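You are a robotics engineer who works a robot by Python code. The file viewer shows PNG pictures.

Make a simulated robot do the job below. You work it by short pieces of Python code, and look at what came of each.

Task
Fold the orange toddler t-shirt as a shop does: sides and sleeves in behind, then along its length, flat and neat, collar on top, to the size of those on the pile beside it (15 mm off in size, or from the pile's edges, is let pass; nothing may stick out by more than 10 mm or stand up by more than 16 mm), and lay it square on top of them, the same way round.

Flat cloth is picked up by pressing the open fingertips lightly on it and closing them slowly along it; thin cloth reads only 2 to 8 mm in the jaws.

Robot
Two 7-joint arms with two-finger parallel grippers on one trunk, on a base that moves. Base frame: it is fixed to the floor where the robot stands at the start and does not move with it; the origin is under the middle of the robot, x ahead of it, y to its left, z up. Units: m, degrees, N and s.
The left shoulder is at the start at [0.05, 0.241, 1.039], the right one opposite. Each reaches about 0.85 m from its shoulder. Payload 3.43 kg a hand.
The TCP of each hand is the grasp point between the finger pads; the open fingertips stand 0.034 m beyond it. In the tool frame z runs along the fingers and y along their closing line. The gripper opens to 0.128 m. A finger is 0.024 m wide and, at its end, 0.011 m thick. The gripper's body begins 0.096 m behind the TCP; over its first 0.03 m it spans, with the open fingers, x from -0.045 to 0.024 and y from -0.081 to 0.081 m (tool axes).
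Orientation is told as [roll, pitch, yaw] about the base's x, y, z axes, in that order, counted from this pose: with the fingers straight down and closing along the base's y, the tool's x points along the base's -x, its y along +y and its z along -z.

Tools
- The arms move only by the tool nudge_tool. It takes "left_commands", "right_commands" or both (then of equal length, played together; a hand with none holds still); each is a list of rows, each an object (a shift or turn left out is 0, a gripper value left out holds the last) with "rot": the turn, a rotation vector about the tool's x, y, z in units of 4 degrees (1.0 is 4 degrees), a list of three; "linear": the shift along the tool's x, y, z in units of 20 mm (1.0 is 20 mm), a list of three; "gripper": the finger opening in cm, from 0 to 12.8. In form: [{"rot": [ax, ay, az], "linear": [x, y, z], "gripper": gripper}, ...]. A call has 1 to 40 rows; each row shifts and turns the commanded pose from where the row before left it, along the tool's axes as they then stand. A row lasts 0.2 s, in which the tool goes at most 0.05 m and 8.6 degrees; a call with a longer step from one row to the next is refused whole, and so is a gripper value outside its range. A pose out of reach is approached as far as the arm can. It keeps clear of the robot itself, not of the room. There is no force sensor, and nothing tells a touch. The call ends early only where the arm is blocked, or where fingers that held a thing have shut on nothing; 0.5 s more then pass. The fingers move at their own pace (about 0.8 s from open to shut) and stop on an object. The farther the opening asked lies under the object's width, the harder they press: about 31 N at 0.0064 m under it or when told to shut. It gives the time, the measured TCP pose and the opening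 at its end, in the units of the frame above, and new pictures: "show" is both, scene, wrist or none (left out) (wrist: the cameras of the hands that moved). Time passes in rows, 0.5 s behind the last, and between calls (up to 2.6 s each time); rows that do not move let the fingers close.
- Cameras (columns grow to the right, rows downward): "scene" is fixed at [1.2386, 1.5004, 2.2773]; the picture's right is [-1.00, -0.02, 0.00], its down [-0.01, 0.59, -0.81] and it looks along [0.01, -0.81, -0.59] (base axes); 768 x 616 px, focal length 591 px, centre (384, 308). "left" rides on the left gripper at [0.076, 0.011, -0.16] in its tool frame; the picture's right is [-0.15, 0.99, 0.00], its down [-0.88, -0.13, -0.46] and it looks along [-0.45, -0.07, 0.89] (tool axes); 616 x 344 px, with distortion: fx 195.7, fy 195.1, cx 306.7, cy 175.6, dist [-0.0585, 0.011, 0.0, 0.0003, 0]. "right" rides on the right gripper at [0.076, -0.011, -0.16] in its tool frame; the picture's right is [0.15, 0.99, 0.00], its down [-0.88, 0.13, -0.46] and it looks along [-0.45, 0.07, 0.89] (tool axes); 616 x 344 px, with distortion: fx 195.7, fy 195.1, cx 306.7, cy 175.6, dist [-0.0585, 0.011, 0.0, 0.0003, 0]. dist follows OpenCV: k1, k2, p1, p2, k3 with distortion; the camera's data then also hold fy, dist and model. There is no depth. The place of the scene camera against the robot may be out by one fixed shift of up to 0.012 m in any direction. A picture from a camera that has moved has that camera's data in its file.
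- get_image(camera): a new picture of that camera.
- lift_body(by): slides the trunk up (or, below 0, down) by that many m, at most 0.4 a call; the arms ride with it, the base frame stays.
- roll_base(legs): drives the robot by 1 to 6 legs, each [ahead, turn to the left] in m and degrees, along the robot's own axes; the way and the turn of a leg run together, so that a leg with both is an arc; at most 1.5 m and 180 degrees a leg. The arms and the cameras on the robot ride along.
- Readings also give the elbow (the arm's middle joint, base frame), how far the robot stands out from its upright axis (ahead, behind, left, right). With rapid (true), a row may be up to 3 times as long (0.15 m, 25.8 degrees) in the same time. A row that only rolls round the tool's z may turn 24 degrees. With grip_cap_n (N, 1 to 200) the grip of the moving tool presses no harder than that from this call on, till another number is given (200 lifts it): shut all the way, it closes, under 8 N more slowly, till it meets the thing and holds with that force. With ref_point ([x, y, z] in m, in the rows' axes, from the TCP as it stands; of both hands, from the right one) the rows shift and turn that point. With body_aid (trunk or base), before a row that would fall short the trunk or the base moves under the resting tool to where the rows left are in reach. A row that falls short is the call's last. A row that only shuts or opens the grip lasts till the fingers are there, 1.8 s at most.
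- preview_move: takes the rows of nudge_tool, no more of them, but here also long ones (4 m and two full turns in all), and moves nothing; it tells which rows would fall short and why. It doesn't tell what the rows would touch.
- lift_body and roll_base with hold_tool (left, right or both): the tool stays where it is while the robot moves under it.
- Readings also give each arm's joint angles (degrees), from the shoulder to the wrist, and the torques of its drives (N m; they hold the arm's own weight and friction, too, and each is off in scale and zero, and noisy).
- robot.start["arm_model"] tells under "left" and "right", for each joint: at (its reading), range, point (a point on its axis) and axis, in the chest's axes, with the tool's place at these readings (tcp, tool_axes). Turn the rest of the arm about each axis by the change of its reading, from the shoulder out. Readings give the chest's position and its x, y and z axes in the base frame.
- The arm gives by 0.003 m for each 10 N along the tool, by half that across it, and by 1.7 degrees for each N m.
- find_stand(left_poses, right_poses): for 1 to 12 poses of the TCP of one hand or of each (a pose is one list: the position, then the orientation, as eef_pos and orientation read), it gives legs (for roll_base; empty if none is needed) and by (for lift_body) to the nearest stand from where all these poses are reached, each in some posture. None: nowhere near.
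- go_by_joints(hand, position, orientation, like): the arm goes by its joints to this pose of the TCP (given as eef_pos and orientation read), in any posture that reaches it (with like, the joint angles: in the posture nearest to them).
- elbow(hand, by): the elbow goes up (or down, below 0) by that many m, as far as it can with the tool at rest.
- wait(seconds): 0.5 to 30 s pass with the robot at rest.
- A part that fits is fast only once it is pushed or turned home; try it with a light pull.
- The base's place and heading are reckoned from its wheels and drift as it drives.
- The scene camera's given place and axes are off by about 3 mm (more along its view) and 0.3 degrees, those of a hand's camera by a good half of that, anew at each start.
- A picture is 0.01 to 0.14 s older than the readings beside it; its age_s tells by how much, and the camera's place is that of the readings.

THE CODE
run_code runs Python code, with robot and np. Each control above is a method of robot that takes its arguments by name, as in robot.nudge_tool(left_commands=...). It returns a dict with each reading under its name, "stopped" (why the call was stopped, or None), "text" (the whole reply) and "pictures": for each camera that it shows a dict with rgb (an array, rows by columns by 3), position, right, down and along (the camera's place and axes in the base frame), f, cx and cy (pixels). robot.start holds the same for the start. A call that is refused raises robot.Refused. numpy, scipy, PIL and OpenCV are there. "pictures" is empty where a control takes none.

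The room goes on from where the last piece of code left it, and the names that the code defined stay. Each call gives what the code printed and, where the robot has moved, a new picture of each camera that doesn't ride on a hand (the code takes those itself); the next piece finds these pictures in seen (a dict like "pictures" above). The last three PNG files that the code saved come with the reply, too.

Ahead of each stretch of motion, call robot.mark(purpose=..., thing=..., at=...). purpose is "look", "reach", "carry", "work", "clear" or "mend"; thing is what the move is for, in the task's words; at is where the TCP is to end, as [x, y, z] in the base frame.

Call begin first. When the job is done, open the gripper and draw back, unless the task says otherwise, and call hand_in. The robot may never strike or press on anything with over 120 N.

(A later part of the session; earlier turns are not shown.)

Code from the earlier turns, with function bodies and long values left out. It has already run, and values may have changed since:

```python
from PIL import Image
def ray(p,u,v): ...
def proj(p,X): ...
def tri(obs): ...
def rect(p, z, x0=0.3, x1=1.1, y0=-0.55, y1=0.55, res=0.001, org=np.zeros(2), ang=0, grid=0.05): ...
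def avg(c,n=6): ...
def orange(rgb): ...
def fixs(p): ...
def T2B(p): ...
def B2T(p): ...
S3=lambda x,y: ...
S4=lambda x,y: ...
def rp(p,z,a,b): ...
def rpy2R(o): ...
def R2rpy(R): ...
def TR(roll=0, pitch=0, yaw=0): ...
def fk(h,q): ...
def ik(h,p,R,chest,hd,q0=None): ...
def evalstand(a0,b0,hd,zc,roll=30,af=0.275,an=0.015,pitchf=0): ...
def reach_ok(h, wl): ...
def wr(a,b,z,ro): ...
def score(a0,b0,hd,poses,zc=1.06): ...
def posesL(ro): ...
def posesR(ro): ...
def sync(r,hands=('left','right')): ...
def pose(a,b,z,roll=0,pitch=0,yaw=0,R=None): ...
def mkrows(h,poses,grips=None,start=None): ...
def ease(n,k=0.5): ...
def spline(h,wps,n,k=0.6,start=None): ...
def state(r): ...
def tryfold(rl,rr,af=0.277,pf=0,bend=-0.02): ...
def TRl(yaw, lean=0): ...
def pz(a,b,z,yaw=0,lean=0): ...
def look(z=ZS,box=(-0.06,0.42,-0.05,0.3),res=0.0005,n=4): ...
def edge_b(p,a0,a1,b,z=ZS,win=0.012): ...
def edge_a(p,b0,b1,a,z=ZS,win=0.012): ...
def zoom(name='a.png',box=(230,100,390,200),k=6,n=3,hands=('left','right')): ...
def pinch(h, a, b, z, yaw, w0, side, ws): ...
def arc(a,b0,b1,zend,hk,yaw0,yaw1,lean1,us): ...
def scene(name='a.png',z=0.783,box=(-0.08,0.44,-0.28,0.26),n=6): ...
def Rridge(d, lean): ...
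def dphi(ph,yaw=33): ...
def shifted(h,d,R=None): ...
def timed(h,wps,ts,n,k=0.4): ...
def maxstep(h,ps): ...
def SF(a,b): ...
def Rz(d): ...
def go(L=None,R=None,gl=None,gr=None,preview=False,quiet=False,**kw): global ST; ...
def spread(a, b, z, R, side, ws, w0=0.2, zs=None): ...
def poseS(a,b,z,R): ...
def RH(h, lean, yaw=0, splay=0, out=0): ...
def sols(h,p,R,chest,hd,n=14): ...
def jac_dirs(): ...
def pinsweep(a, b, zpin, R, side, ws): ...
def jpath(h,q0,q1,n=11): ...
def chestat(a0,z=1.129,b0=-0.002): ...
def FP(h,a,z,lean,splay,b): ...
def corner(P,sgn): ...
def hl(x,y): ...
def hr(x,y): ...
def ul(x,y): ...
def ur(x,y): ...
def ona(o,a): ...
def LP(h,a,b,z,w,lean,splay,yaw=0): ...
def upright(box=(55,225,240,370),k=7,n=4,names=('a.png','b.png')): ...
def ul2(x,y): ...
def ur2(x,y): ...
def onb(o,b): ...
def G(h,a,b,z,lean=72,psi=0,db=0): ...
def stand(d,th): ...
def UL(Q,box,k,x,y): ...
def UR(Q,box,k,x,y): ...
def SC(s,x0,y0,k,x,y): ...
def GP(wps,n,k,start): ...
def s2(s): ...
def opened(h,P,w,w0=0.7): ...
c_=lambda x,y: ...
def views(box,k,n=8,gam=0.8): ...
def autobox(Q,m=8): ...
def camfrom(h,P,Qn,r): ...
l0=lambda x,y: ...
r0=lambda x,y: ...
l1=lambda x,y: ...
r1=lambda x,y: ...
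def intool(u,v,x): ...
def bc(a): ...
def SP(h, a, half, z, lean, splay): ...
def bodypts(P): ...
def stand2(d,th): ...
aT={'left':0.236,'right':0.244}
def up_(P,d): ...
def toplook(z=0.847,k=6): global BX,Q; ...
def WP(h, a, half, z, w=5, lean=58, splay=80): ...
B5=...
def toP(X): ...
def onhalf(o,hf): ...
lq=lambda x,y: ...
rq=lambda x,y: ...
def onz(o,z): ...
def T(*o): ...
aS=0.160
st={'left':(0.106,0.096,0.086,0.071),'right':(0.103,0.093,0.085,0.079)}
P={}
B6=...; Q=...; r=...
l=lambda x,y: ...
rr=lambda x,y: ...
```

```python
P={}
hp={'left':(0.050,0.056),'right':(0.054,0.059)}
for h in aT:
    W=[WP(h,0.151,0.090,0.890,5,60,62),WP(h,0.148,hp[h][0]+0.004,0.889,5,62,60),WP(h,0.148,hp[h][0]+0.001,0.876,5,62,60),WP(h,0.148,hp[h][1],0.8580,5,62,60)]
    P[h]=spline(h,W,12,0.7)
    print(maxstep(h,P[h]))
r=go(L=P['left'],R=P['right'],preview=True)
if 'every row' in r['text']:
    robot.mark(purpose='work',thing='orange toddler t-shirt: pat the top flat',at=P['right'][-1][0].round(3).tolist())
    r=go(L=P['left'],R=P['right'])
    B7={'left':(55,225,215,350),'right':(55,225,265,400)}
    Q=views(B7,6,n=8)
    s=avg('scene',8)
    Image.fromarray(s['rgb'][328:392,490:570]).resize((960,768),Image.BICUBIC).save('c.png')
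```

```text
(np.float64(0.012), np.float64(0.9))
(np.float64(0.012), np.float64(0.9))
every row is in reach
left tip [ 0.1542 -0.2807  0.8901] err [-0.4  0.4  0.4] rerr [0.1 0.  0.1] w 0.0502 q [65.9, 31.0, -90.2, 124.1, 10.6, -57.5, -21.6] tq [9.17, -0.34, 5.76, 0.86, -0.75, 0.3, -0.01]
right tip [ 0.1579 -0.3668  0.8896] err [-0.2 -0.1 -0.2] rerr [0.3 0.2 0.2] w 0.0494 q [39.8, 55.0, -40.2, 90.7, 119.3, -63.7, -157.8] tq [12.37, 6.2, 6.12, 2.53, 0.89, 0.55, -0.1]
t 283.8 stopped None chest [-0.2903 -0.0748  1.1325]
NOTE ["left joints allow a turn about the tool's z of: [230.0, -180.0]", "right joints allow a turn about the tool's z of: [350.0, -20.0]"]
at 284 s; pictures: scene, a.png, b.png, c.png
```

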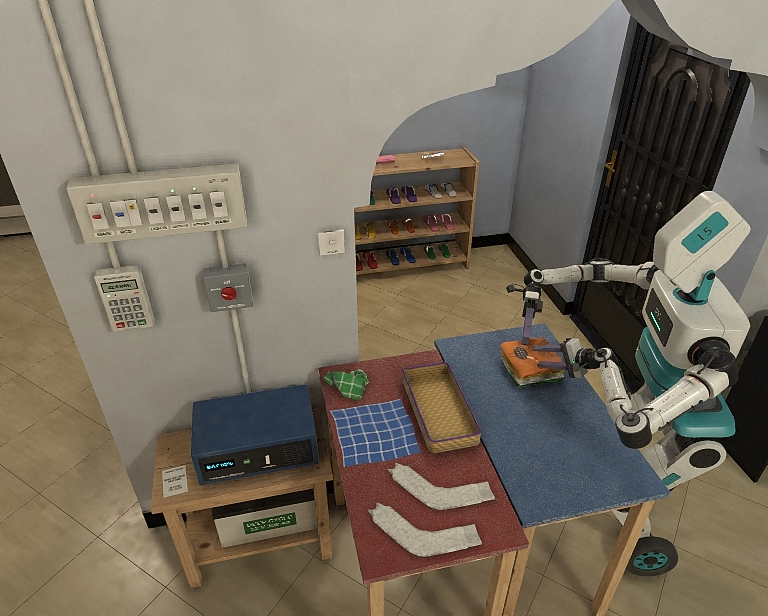

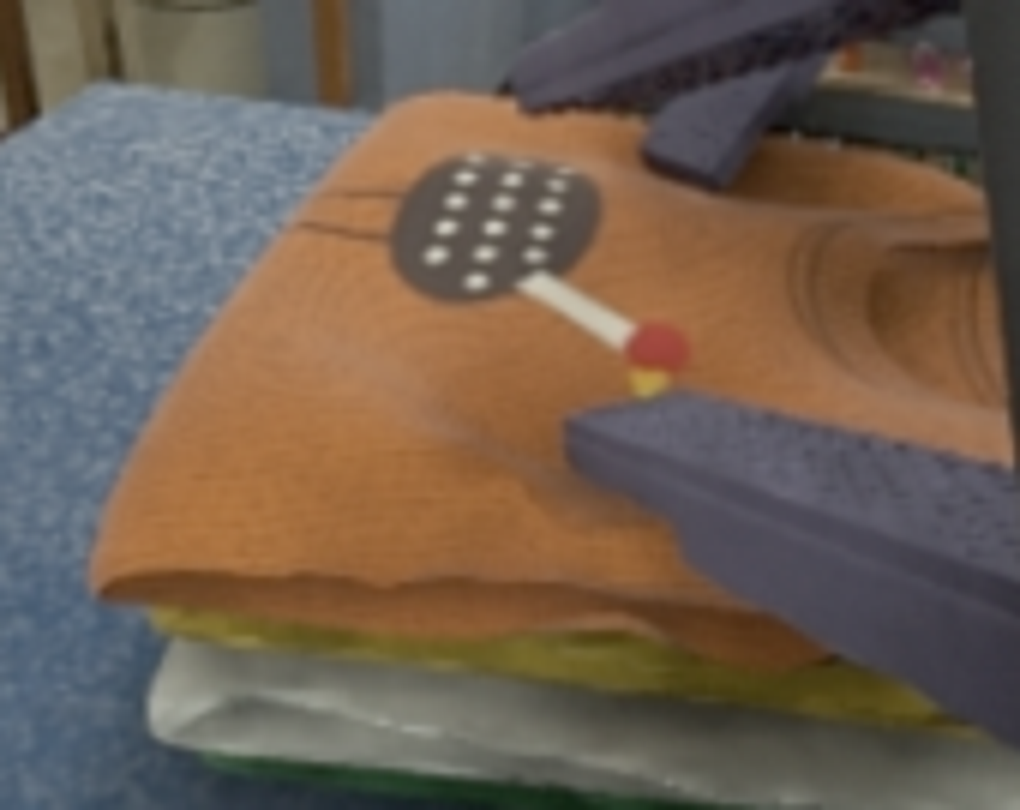

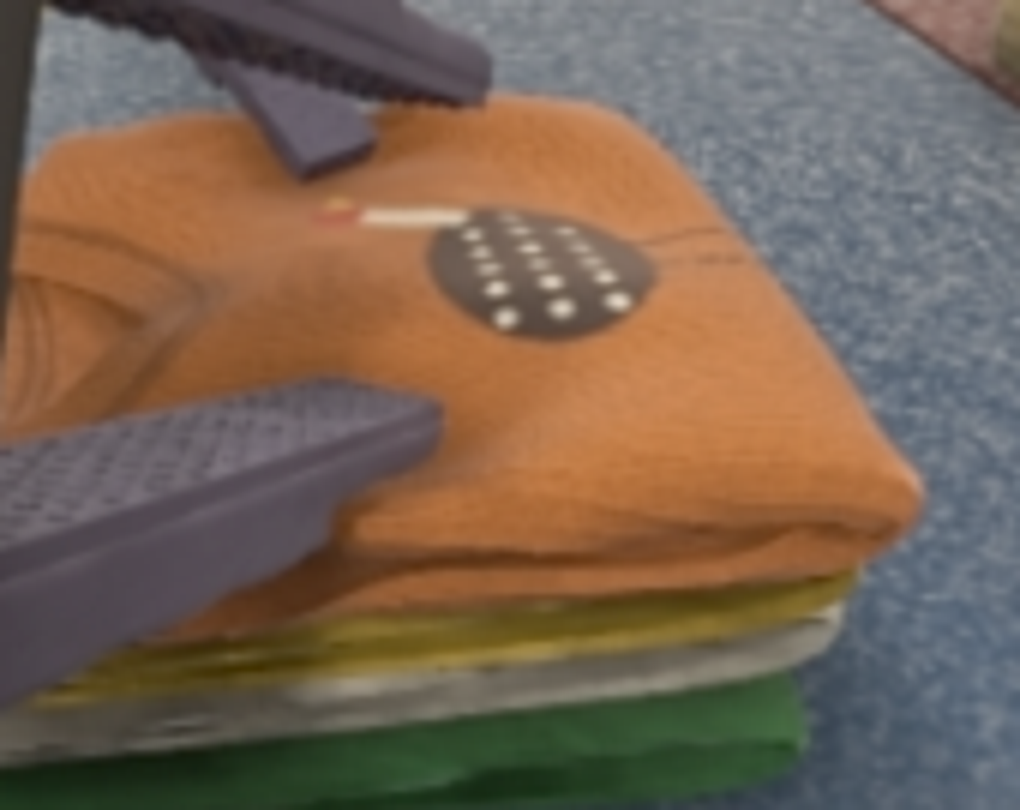

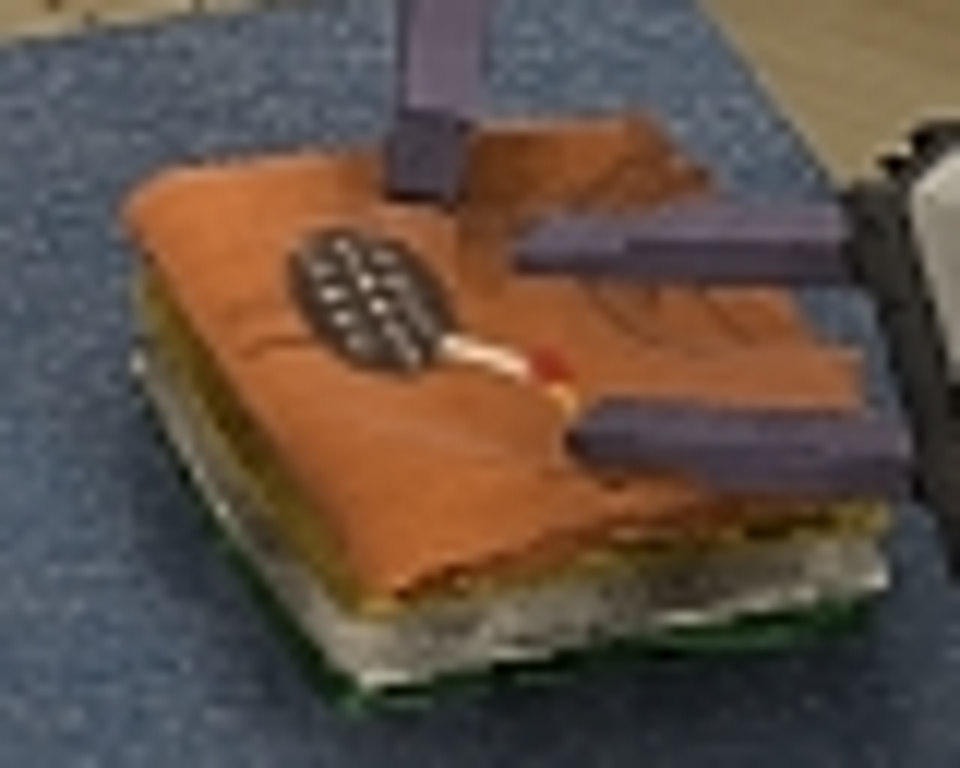

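```python
l=lambda x,y:UL(Q,B7['left'],6,x,y); rr=lambda x,y:UR(Q,B7['right'],6,x,y)
print('L nose',[onz(l(x,y),0.8445)[:2] for x,y in((150,606),(300,625),(470,640),(620,632),(770,672))])
print('L top nose',[onz(l(x,y),0.853)[:2] for x,y in((150,572),(300,577),(470,578),(620,592),(720,607))])
print('R nose',[onz(rr(x,y),0.8445)[:2] for x,y in((170,642),(300,622),(450,606),(620,597),(800,577))])
print('R top nose',[onz(rr(x,y),0.853)[:2] for x,y in((400,568),(550,556),(700,540),(830,520))])
print('L yellow',[onz(l(x,y),0.832)[:2] for x,y in((180,635),(470,670),(770,712))])
print('neck base',T(l(528,279),rr(468,217)),'neck top',T(l(632,335),rr(362,216)),'head',T(l(657,347),rr(335,216)))
for a_,b_ in (((474,158),(618,301)),((523,163),(561,308)),((568,171),(505,318)),((465,177),(603,276)),((511,180),(549,282)),((558,184),(496,288)),((503,203),(540,263)),((494,228),(530,247)),((540,231),(479,251))):
    print('dot',T(l(*a_),rr(*b_)))
print('left ridge from right cam',[[onhalf(rr(x,y),hf) for hf in(0.06,0.075)] for x,y in((70,138),(200,113),(500,97),(600,103))])
print('right ridge from left cam',[[onhalf(l(x,y),hf) for hf in(-0.06,-0.075)] for x,y in((440,93),(600,113),(800,140),(880,150))])
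```

```text
L nose [array([0.2234, 0.0896]), array([0.1986, 0.0899]), array([0.1711, 0.0891]), array([0.1473, 0.084 ]), array([0.1224, 0.0893])]
L top nose [array([0.2217, 0.0904]), array([0.1986, 0.0878]), array([0.1721, 0.0839]), array([0.1478, 0.0835]), array([0.1315, 0.0846])]
R nose [array([ 0.1105, -0.0867]), array([ 0.1321, -0.085 ]), array([ 0.157 , -0.0848]), array([ 0.1847, -0.0868]), array([ 0.2146, -0.0868])]
R top nose [array([ 0.1493, -0.0838]), array([ 0.1736, -0.0846]), array([ 0.1981, -0.0847]), array([ 0.22  , -0.0834])]
L yellow [array([0.2228, 0.0839]), array([0.1724, 0.0843]), array([0.121 , 0.0866])]
neck base (array([0.1765, 0.0111, 0.8664]), [0.0001, 0.0001]) neck top (array([0.1531, 0.0234, 0.8633]), [0.0001, 0.0001]) head (array([0.1472, 0.026 , 0.8628]), [0.0006, 0.0006])
dot (array([ 0.1982, -0.0365,  0.8701]), [0.0009, 0.0009])
dot (array([ 0.1867, -0.0372,  0.8701]), [0.0005, 0.0005])
dot (array([ 0.1758, -0.0374,  0.8692]), [0.0003, 0.0003])
dot (array([ 0.1981, -0.0263,  0.8698]), [0.0009, 0.0009])
dot (array([ 0.1872, -0.0269,  0.8701]), [0.0009, 0.0009])
dot (array([ 0.1763, -0.0274,  0.8702]), [0.0006, 0.0006])
dot (array([ 0.1873, -0.0171,  0.8689]), [0.0006, 0.0006])
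dot (array([ 0.1873, -0.0074,  0.8674]), [0.0006, 0.0006])
dot (array([ 0.1766, -0.0074,  0.8678]), [0.0009, 0.0009])
left ridge from right cam [[array([0.0802, 0.06  , 0.8766]), array([0.0771, 0.075 , 0.8707])], [array([0.115 , 0.06  , 0.8795]), array([0.1137, 0.075 , 0.8738])], [array([0.1933, 0.06  , 0.8752]), array([0.196 , 0.075 , 0.8692])], [array([0.2197, 0.06  , 0.8706]), array([0.2239, 0.075 , 0.8644])]]
right ridge from left cam [[array([ 0.2134, -0.06  ,  0.8769]), array([ 0.2174, -0.075 ,  0.8708])], [array([ 0.1716, -0.06  ,  0.876 ]), array([ 0.1734, -0.075 ,  0.8698])], [array([ 0.1193, -0.06  ,  0.8743]), array([ 0.1183, -0.075 ,  0.8681])], [array([ 0.0982, -0.06  ,  0.8739]), array([ 0.0961, -0.075 ,  0.8676])]]
at 284 s; pictures: none, as the robot has not moved
```

```python
P={h:spline(h,[WP(h,0.148,hp[h][1]+0.002,0.8535,5,62,60)],2,0.5) for h in aT}
robot.mark(purpose='work',thing='orange toddler t-shirt: pat the top flat',at=P['right'][-1][0].round(3).tolist())
r=go(L=P['left'],R=P['right'])
Q=views(B7,6,n=4)
hp2={'left':(0.051,0.058),'right':(0.057,0.062)}
P={}
for h in aT:
    W=[WP(h,0.147,hp[h][1]+0.001,0.874,5,62,60),WP(h,0.125,0.056,0.886,5,62,60),WP(h,0.103,hp2[h][0],0.876,5,62,60),WP(h,0.101,hp2[h][1],0.8565,5,62,60)]
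    P[h]=spline(h,W,10,0.7)
    print(maxstep(h,P[h]))
r=go(L=P['left'],R=P['right'],preview=True)
```

```text
left tip [ 0.1544 -0.2796  0.8859] err [-0.1 -0.4  0.7] rerr [ 0.1 -0.1  0.1] w 0.0502 q [65.3, 31.2, -90.5, 123.9, 9.8, -57.0, -21.5] tq [8.84, -0.01, 5.51, 0.8, -0.75, 0.21, 0.01]
right tip [ 0.1581 -0.3686  0.8851] err [-0.1  0.1 -0.2] rerr [0.2 0.1 0.3] w 0.0494 q [39.5, 54.8, -40.1, 90.0, 119.3, -63.8, -158.6] tq [11.47, 6.75, 6.65, 2.13, 0.91, 0.5, -0.22]
t 284.5 stopped None chest [-0.2903 -0.0749  1.1325]
NOTE ["left joints allow a turn about the tool's z of: [230.0, -180.0]", "right joints allow a turn about the tool's z of: [350.0, -10.0]"]
(np.float64(0.014), np.float64(0.0))
(np.float64(0.014), np.float64(0.0))
every row is in reach
at 285 s; pictures: scene, a.png, b.png
```

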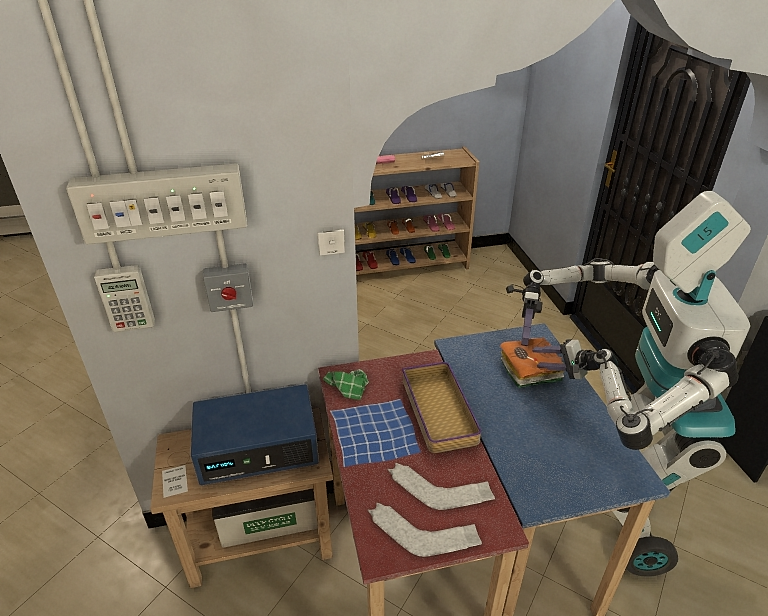

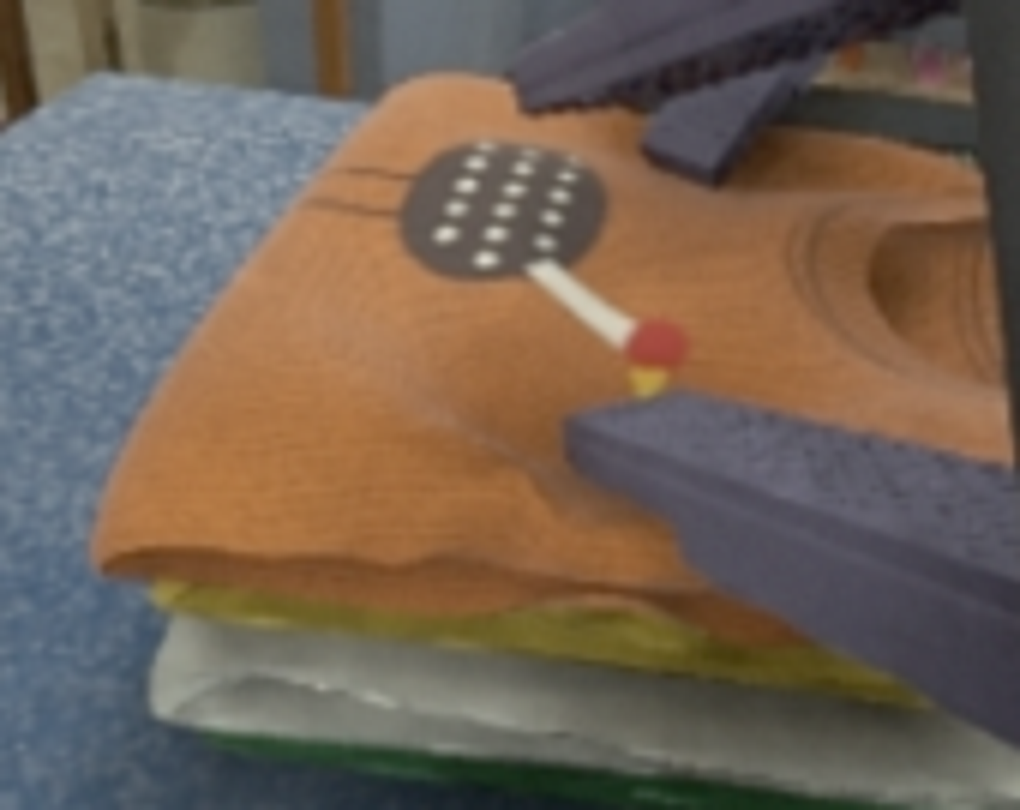

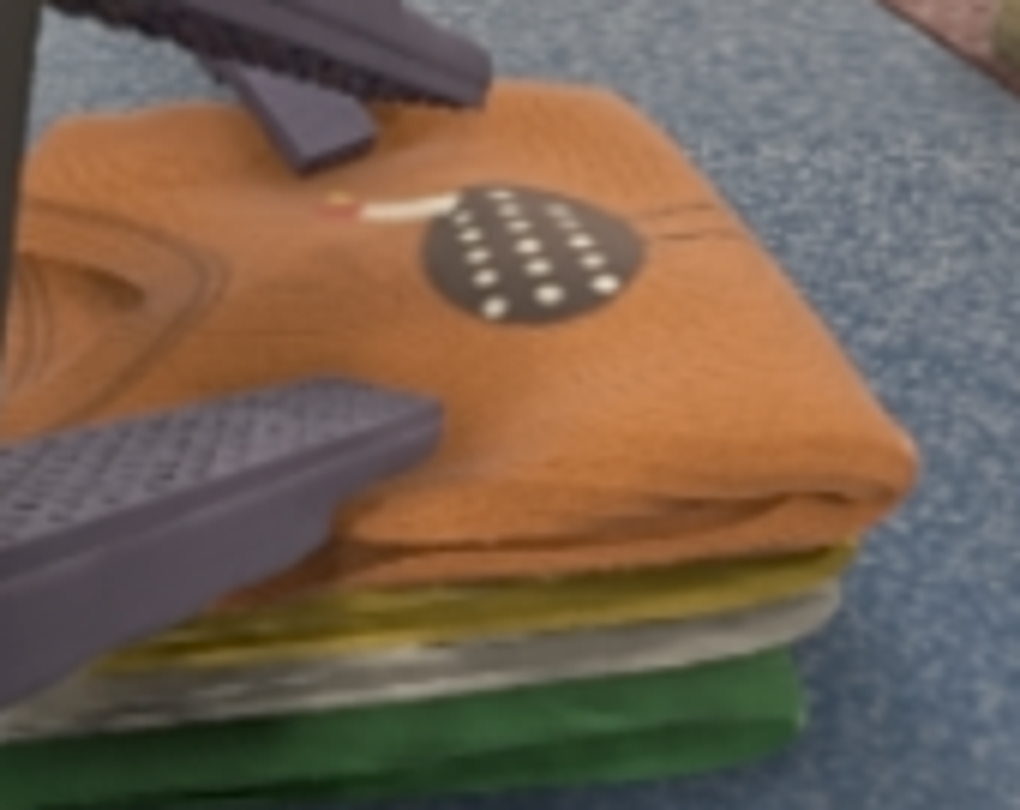

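```python
robot.mark(purpose='work',thing='orange toddler t-shirt: pat the top flat',at=P['right'][-1][0].round(3).tolist())
r=go(L=P['left'],R=P['right'])
B8={'left':(55,225,232,367),'right':(55,225,248,383)}
Q=views(B8,6,n=8)
s=avg('scene',8)
Image.fromarray(s['rgb'][328:392,490:570]).resize((960,768),Image.BICUBIC).save('c.png')
```

```text
left tip [ 0.1079 -0.2811  0.8888] err [0.3 0.2 0.6] rerr [ 0.2 -0.1  0.1] w 0.0502 q [63.9, 27.5, -92.5, 129.8, 5.7, -66.4, -18.4] tq [8.68, -0.7, 5.51, 1.21, -0.87, 0.27, 0.0]
right tip [ 0.1109 -0.3714  0.8878] err [-0.5  0.5 -0.5] rerr [0.1 0.2 0.1] w 0.0494 q [32.1, 64.2, -37.7, 99.8, 124.7, -59.5, -160.3] tq [10.35, 7.05, 6.31, 1.68, 0.95, 0.57, -0.16]
t 287.1 stopped None chest [-0.2902 -0.0748  1.1316]
NOTE ["left joints allow a turn about the tool's z of: [240.0, -170.0]", "right joints allow a turn about the tool's z of: [350.0, -10.0]"]
at 287 s; pictures: scene, a.png, b.png, c.png
```

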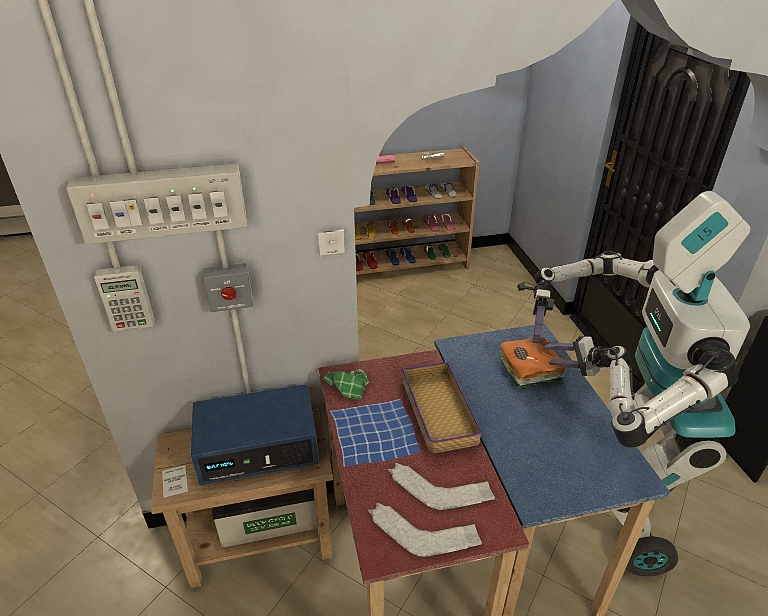

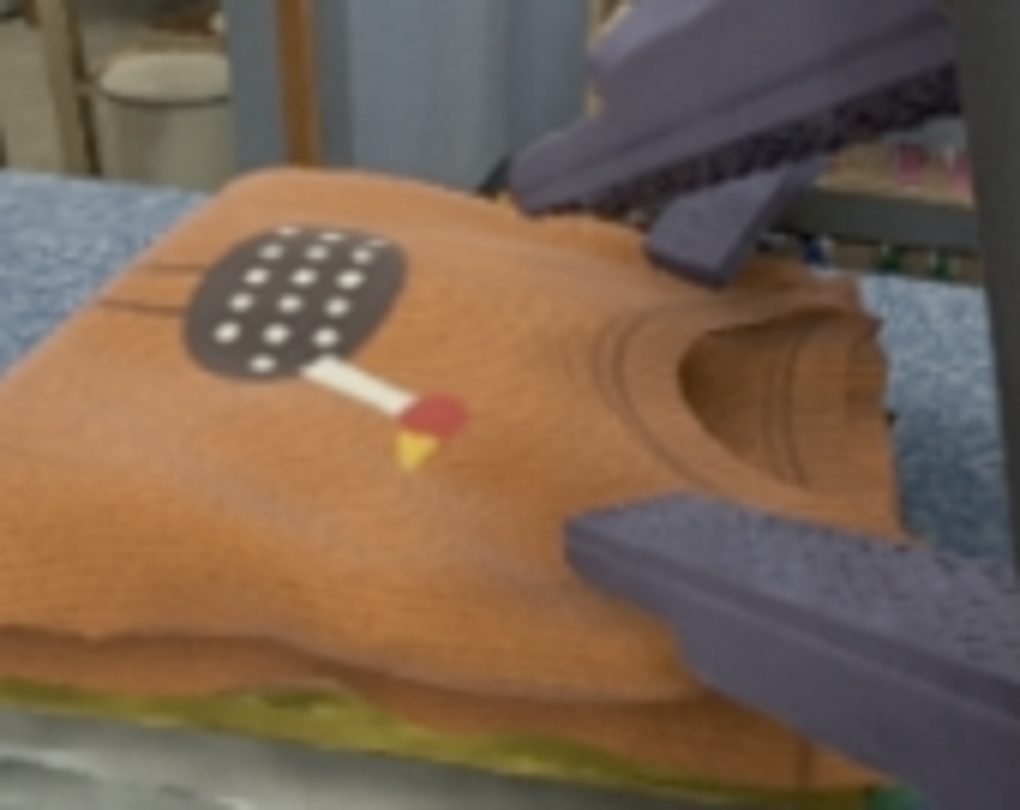

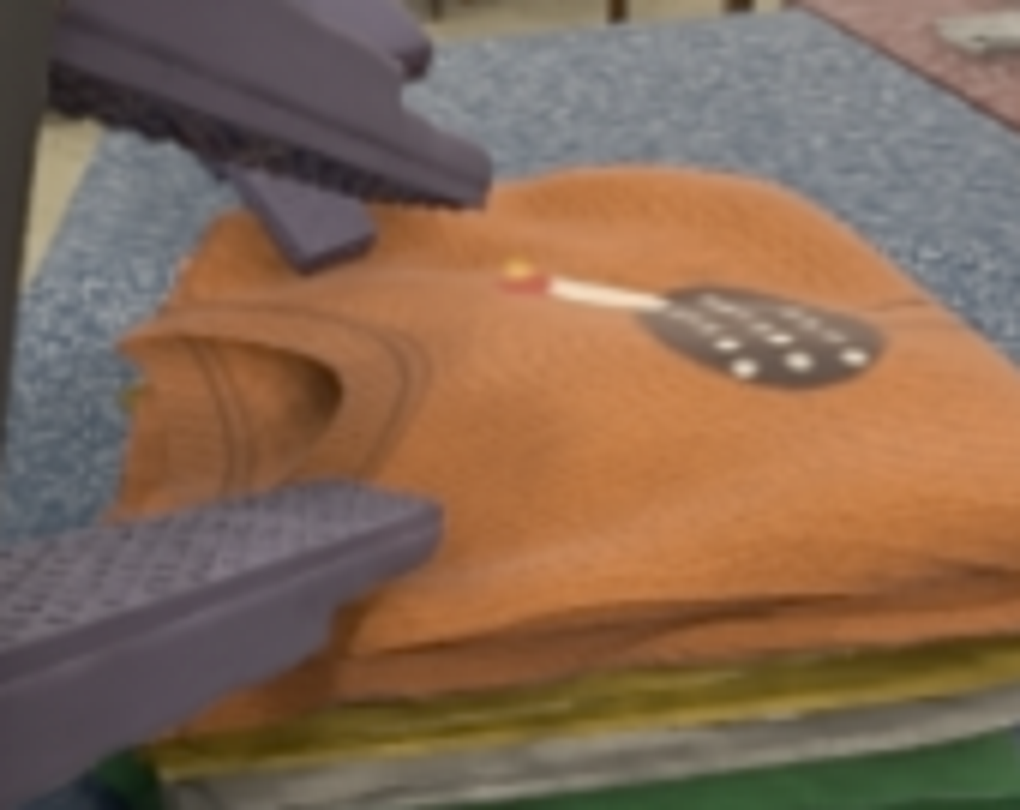

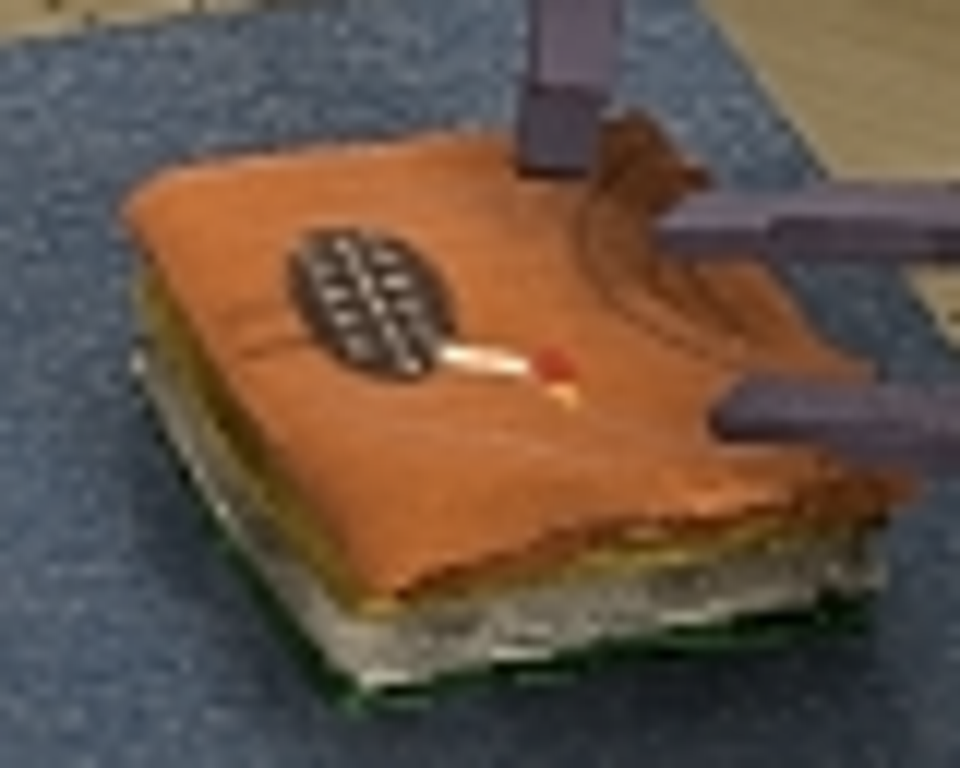

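```python
l=lambda x,y:UL(Q,B8['left'],6,x,y); rr=lambda x,y:UR(Q,B8['right'],6,x,y)
print('L nose',[onz(l(x,y),0.8445)[:2] for x,y in((20,680),(190,697),(330,683),(430,730),(600,748),(740,777),(860,787))])
print('L top nose',[onz(l(x,y),0.853)[:2] for x,y in((20,625),(230,635),(400,680),(550,700),(690,700))])
print('R nose',[onz(rr(x,y),0.8445)[:2] for x,y in((170,742),(330,706),(500,688),(650,667),(830,655),(1000,637))])
print('R top nose',[onz(rr(x,y),0.853)[:2] for x,y in((380,655),(550,625),(750,600),(950,575))])
print('L yellow',[onz(l(x,y),0.832)[:2] for x,y in((20,705),(300,745),(600,790))])
print('R yellow',[onz(rr(x,y),0.832)[:2] for x,y in((200,780),(550,740),(950,690))])
print('neck base',T(l(313,368),rr(668,305)),'neck top',T(l(408,405),rr(551,287)),'head',T(l(436,415),rr(523,285)),'beak',T(l(414,448),rr(518,268)))
for a_,b_ in (((286,230),(855,357)),((328,236),(797,361)),((373,243),(744,369)),((315,251),(780,339)),((362,256),(728,344))):
    print('dot',T(l(*a_),rr(*b_)))
print('collar front',T(l(681,378),rr(342,395)),'outer',T(l(597,365),rr(432,370)))
print('left ridge from right cam',[[onhalf(rr(x,y),hf) for hf in(0.06,0.075)] for x,y in((230,213),(500,184),(600,168),(680,168),(770,182))])
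print('right ridge from left cam',[[onhalf(l(x,y),hf) for hf in(-0.06,-0.075)] for x,y in((280,168),(380,174),(480,195),(600,218))])
```

```text
L nose [array([0.1992, 0.0903]), array([0.1711, 0.0896]), array([0.1501, 0.0831]), array([0.1313, 0.0908]), array([0.1038, 0.0907]), array([0.0811, 0.0938]), array([0.0619, 0.0934])]
L top nose [array([0.1995, 0.0866]), array([0.166 , 0.0833]), array([0.1363, 0.089 ]), array([0.1122, 0.0898]), array([0.0902, 0.0867])]
R nose [array([ 0.0635, -0.0907]), array([ 0.09  , -0.0862]), array([ 0.1183, -0.0861]), array([ 0.1436, -0.0851]), array([ 0.1733, -0.0869]), array([ 0.202 , -0.0874])]
R top nose [array([ 0.099 , -0.0846]), array([ 0.1275, -0.0817]), array([ 0.1612, -0.081 ]), array([ 0.1956, -0.0805])]
L yellow [array([0.2053, 0.0844]), array([0.1554, 0.0858]), array([0.1036, 0.0884])]
R yellow [array([ 0.0666, -0.0879]), array([ 0.1266, -0.0869]), array([ 0.1965, -0.0859])]
neck base (array([0.1766, 0.0112, 0.8612]), [0.0003, 0.0003]) neck top (array([0.1523, 0.024 , 0.8627]), [0.0004, 0.0004]) head (array([0.146 , 0.0265, 0.8627]), [0.0003, 0.0003]) beak (array([0.1473, 0.0379, 0.862 ]), [0.0004, 0.0004])
dot (array([ 0.1986, -0.0354,  0.8707]), [0.0011, 0.0011])
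dot (array([ 0.1877, -0.0344,  0.8706]), [0.0012, 0.0012])
dot (array([ 0.1769, -0.0348,  0.8701]), [0.0009, 0.0009])
dot (array([ 0.1878, -0.0254,  0.8707]), [0.0011, 0.0011])
dot (array([ 0.1768, -0.0257,  0.8707]), [0.0008, 0.0008])
collar front (array([ 0.0989, -0.0078,  0.8574]), [0.0002, 0.0002]) outer (array([ 0.1185, -0.0056,  0.8599]), [0.0004, 0.0004])
left ridge from right cam [[array([0.0757, 0.06  , 0.876 ]), array([0.0748, 0.075 , 0.8703])], [array([0.1468, 0.06  , 0.8761]), array([0.1497, 0.075 , 0.8703])], [array([0.1733, 0.06  , 0.8777]), array([0.1774, 0.075 , 0.872 ])], [array([0.1946, 0.06  , 0.8754]), array([0.1999, 0.075 , 0.8696])], [array([0.2192, 0.06  , 0.8689]), array([0.2258, 0.075 , 0.8627])]]
right ridge from left cam [[array([ 0.2097, -0.06  ,  0.8775]), array([ 0.216 , -0.075 ,  0.8716])], [array([ 0.1833, -0.06  ,  0.8787]), array([ 0.1881, -0.075 ,  0.8727])], [array([ 0.1571, -0.06  ,  0.8757]), array([ 0.1605, -0.075 ,  0.8696])], [array([ 0.1255, -0.06  ,  0.8727]), array([ 0.1273, -0.075 ,  0.8665])]]
at 287 s; pictures: none, as the robot has not moved
```

```python
hp3={'left':(0.052,0.054),'right':(0.048,0.050)}
P={}
for h in aT:
    W=[WP(h,0.103,hp2[h][1]-0.001,0.872,5,62,60),WP(h,0.145,0.055,0.889,5,62,60),WP(h,0.188,hp3[h][0],0.880,5,62,60),WP(h,0.190,hp3[h][1],0.8545,5,62,60)]
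    P[h]=spline(h,W,12,0.7)
    print(maxstep(h,P[h]))
r=go(L=P['left'],R=P['right'],preview=True)
if 'every row' in r['text']:
    robot.mark(purpose='work',thing='orange toddler t-shirt: pat the top flat',at=P['right'][-1][0].round(3).tolist())
    r=go(L=P['left'],R=P['right'])
    B9={'left':(60,240,205,345),'right':(60,240,270,410)}
    Q=views(B9,6,n=8)
    s=avg('scene',8)
    Image.fromarray(s['rgb'][328:392,490:570]).resize((960,768),Image.BICUBIC).save('c.png')
```

```text
(np.float64(0.019), np.float64(0.0))
(np.float64(0.019), np.float64(0.0))
every row is in reach
left tip [ 0.1961 -0.281   0.8869] err [-0.5  0.4  0.7] rerr [0.1 0.  0.1] w 0.0502 q [67.6, 32.6, -89.5, 117.5, 14.5, -49.6, -24.6] tq [10.19, -0.83, 6.2, 0.36, -0.57, 0.15, -0.04]
right tip [ 0.1996 -0.3558  0.8863] err [-0.1  0.1 -0. ] rerr [0.1 0.2 0.1] w 0.0494 q [46.0, 47.7, -43.7, 82.5, 116.1, -64.8, -157.6] tq [13.91, 5.67, 5.84, 3.06, 0.81, 0.52, -0.09]
t 290.1 stopped None chest [-0.2904 -0.0748  1.1327]
NOTE ["left joints allow a turn about the tool's z of: [220.0, -200.0]", "right joints allow a turn about the tool's z of: [350.0, -10.0]"]
at 291 s; pictures: scene, a.png, b.png, c.png
```

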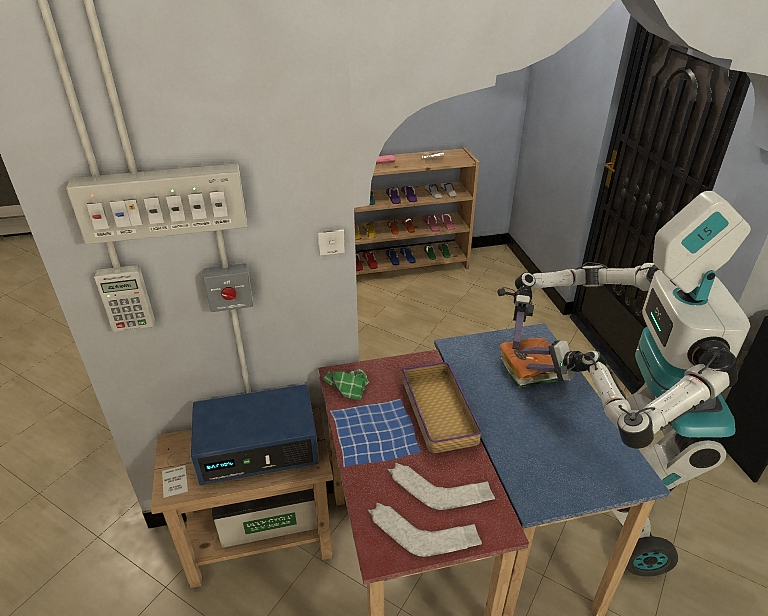

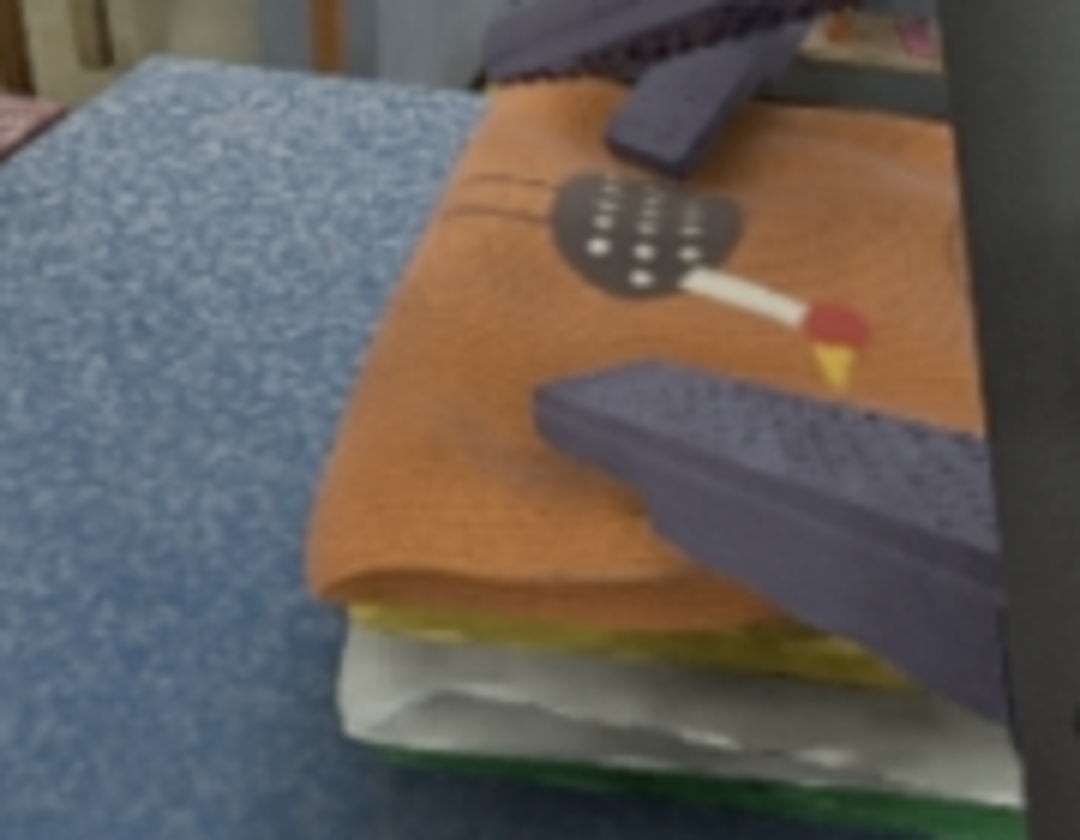

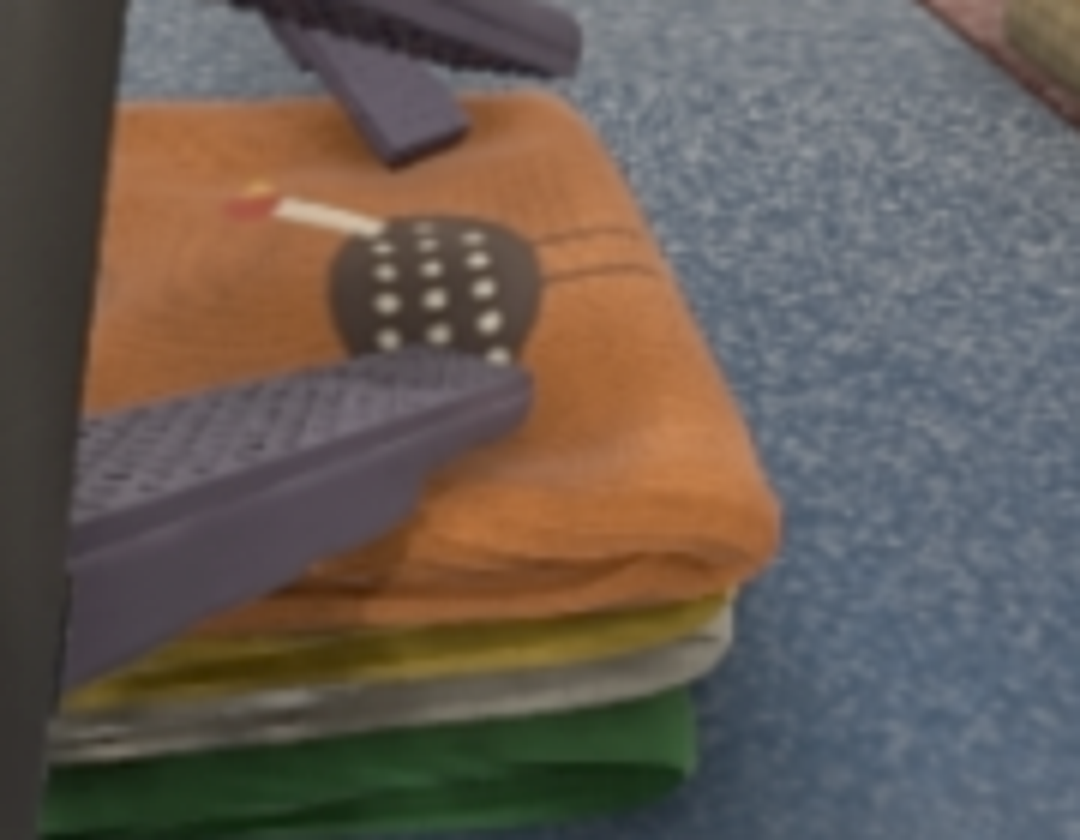

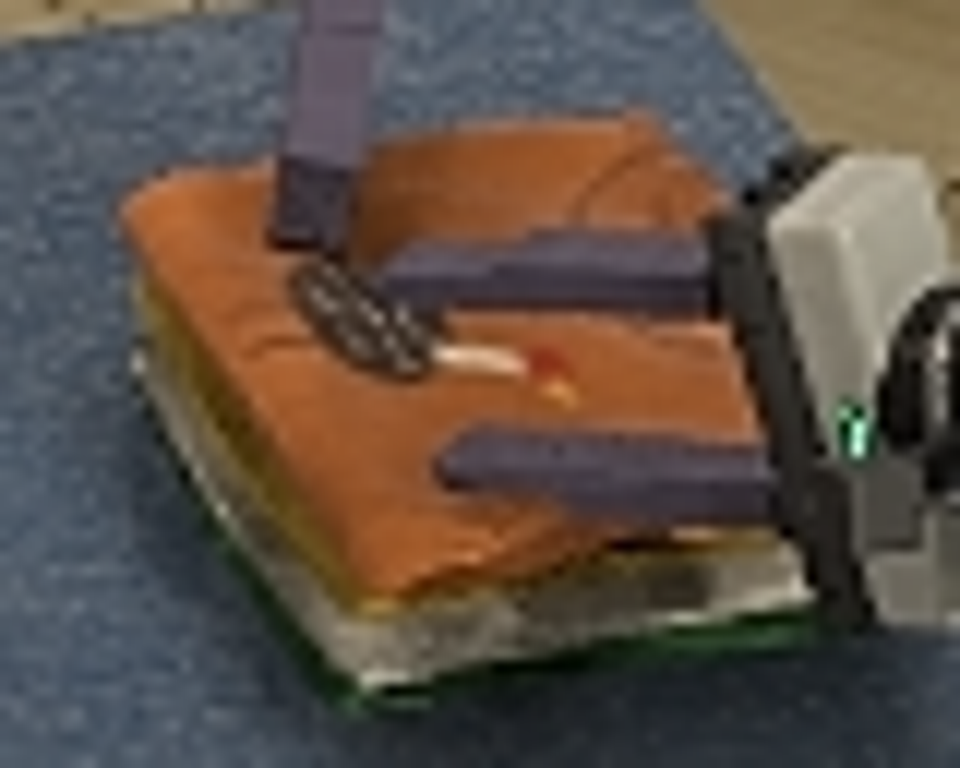

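```python
P={}
for h in aT:
    W=[WP(h,0.190,hp3[h][1]+0.001,0.876,5,62,59),SP(h,0.200,0.066,0.945,56,36),SP(h,0.205,0.066,0.990,48,8)]
    P[h]=spline(h,W,14,0.6)
    print(maxstep(h,P[h]))
r=go(L=P['left'],R=P['right'],preview=True)
if 'every row' in r['text']:
    robot.mark(purpose='clear',thing='orange toddler t-shirt',at=P['right'][-1][0].round(3).tolist())
    r=go(L=P['left'],R=P['right'])
    Q=toplook()
```

```text
(np.float64(0.012), np.float64(5.6))
(np.float64(0.012), np.float64(5.6))
every row is in reach
left tip [ 0.2033 -0.2421  0.9907] err [-0.   0.5  0.6] rerr [-0.1 -0.1 -0.1] w 0.0502 q [85.7, 2.1, -79.3, 103.8, 39.2, -113.5, 6.1] tq [10.63, -0.74, 6.05, -0.67, -0.82, -0.19, -0.04]
right tip [ 0.2101 -0.3982  0.9898] err [ 0.  -0.2 -0.3] rerr [ 0.1 -0.1  0.2] w 0.0497 q [64.7, 55.8, -52.0, 119.0, 61.3, -69.1, -59.1] tq [11.81, 3.29, 6.56, 0.45, -0.13, 0.95, -0.2]
t 294.3 stopped None chest [-0.2903 -0.0749  1.1327]
NOTE ["left joints allow a turn about the tool's z of: [200.0, -160.0]", "right joints allow a turn about the tool's z of: [280.0, -120.0]"]
{'left': (115, 308, 88, 300), 'right': (112, 307, 311, 528)}
at 294 s; pictures: scene, a.png, b.png, c.png
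```

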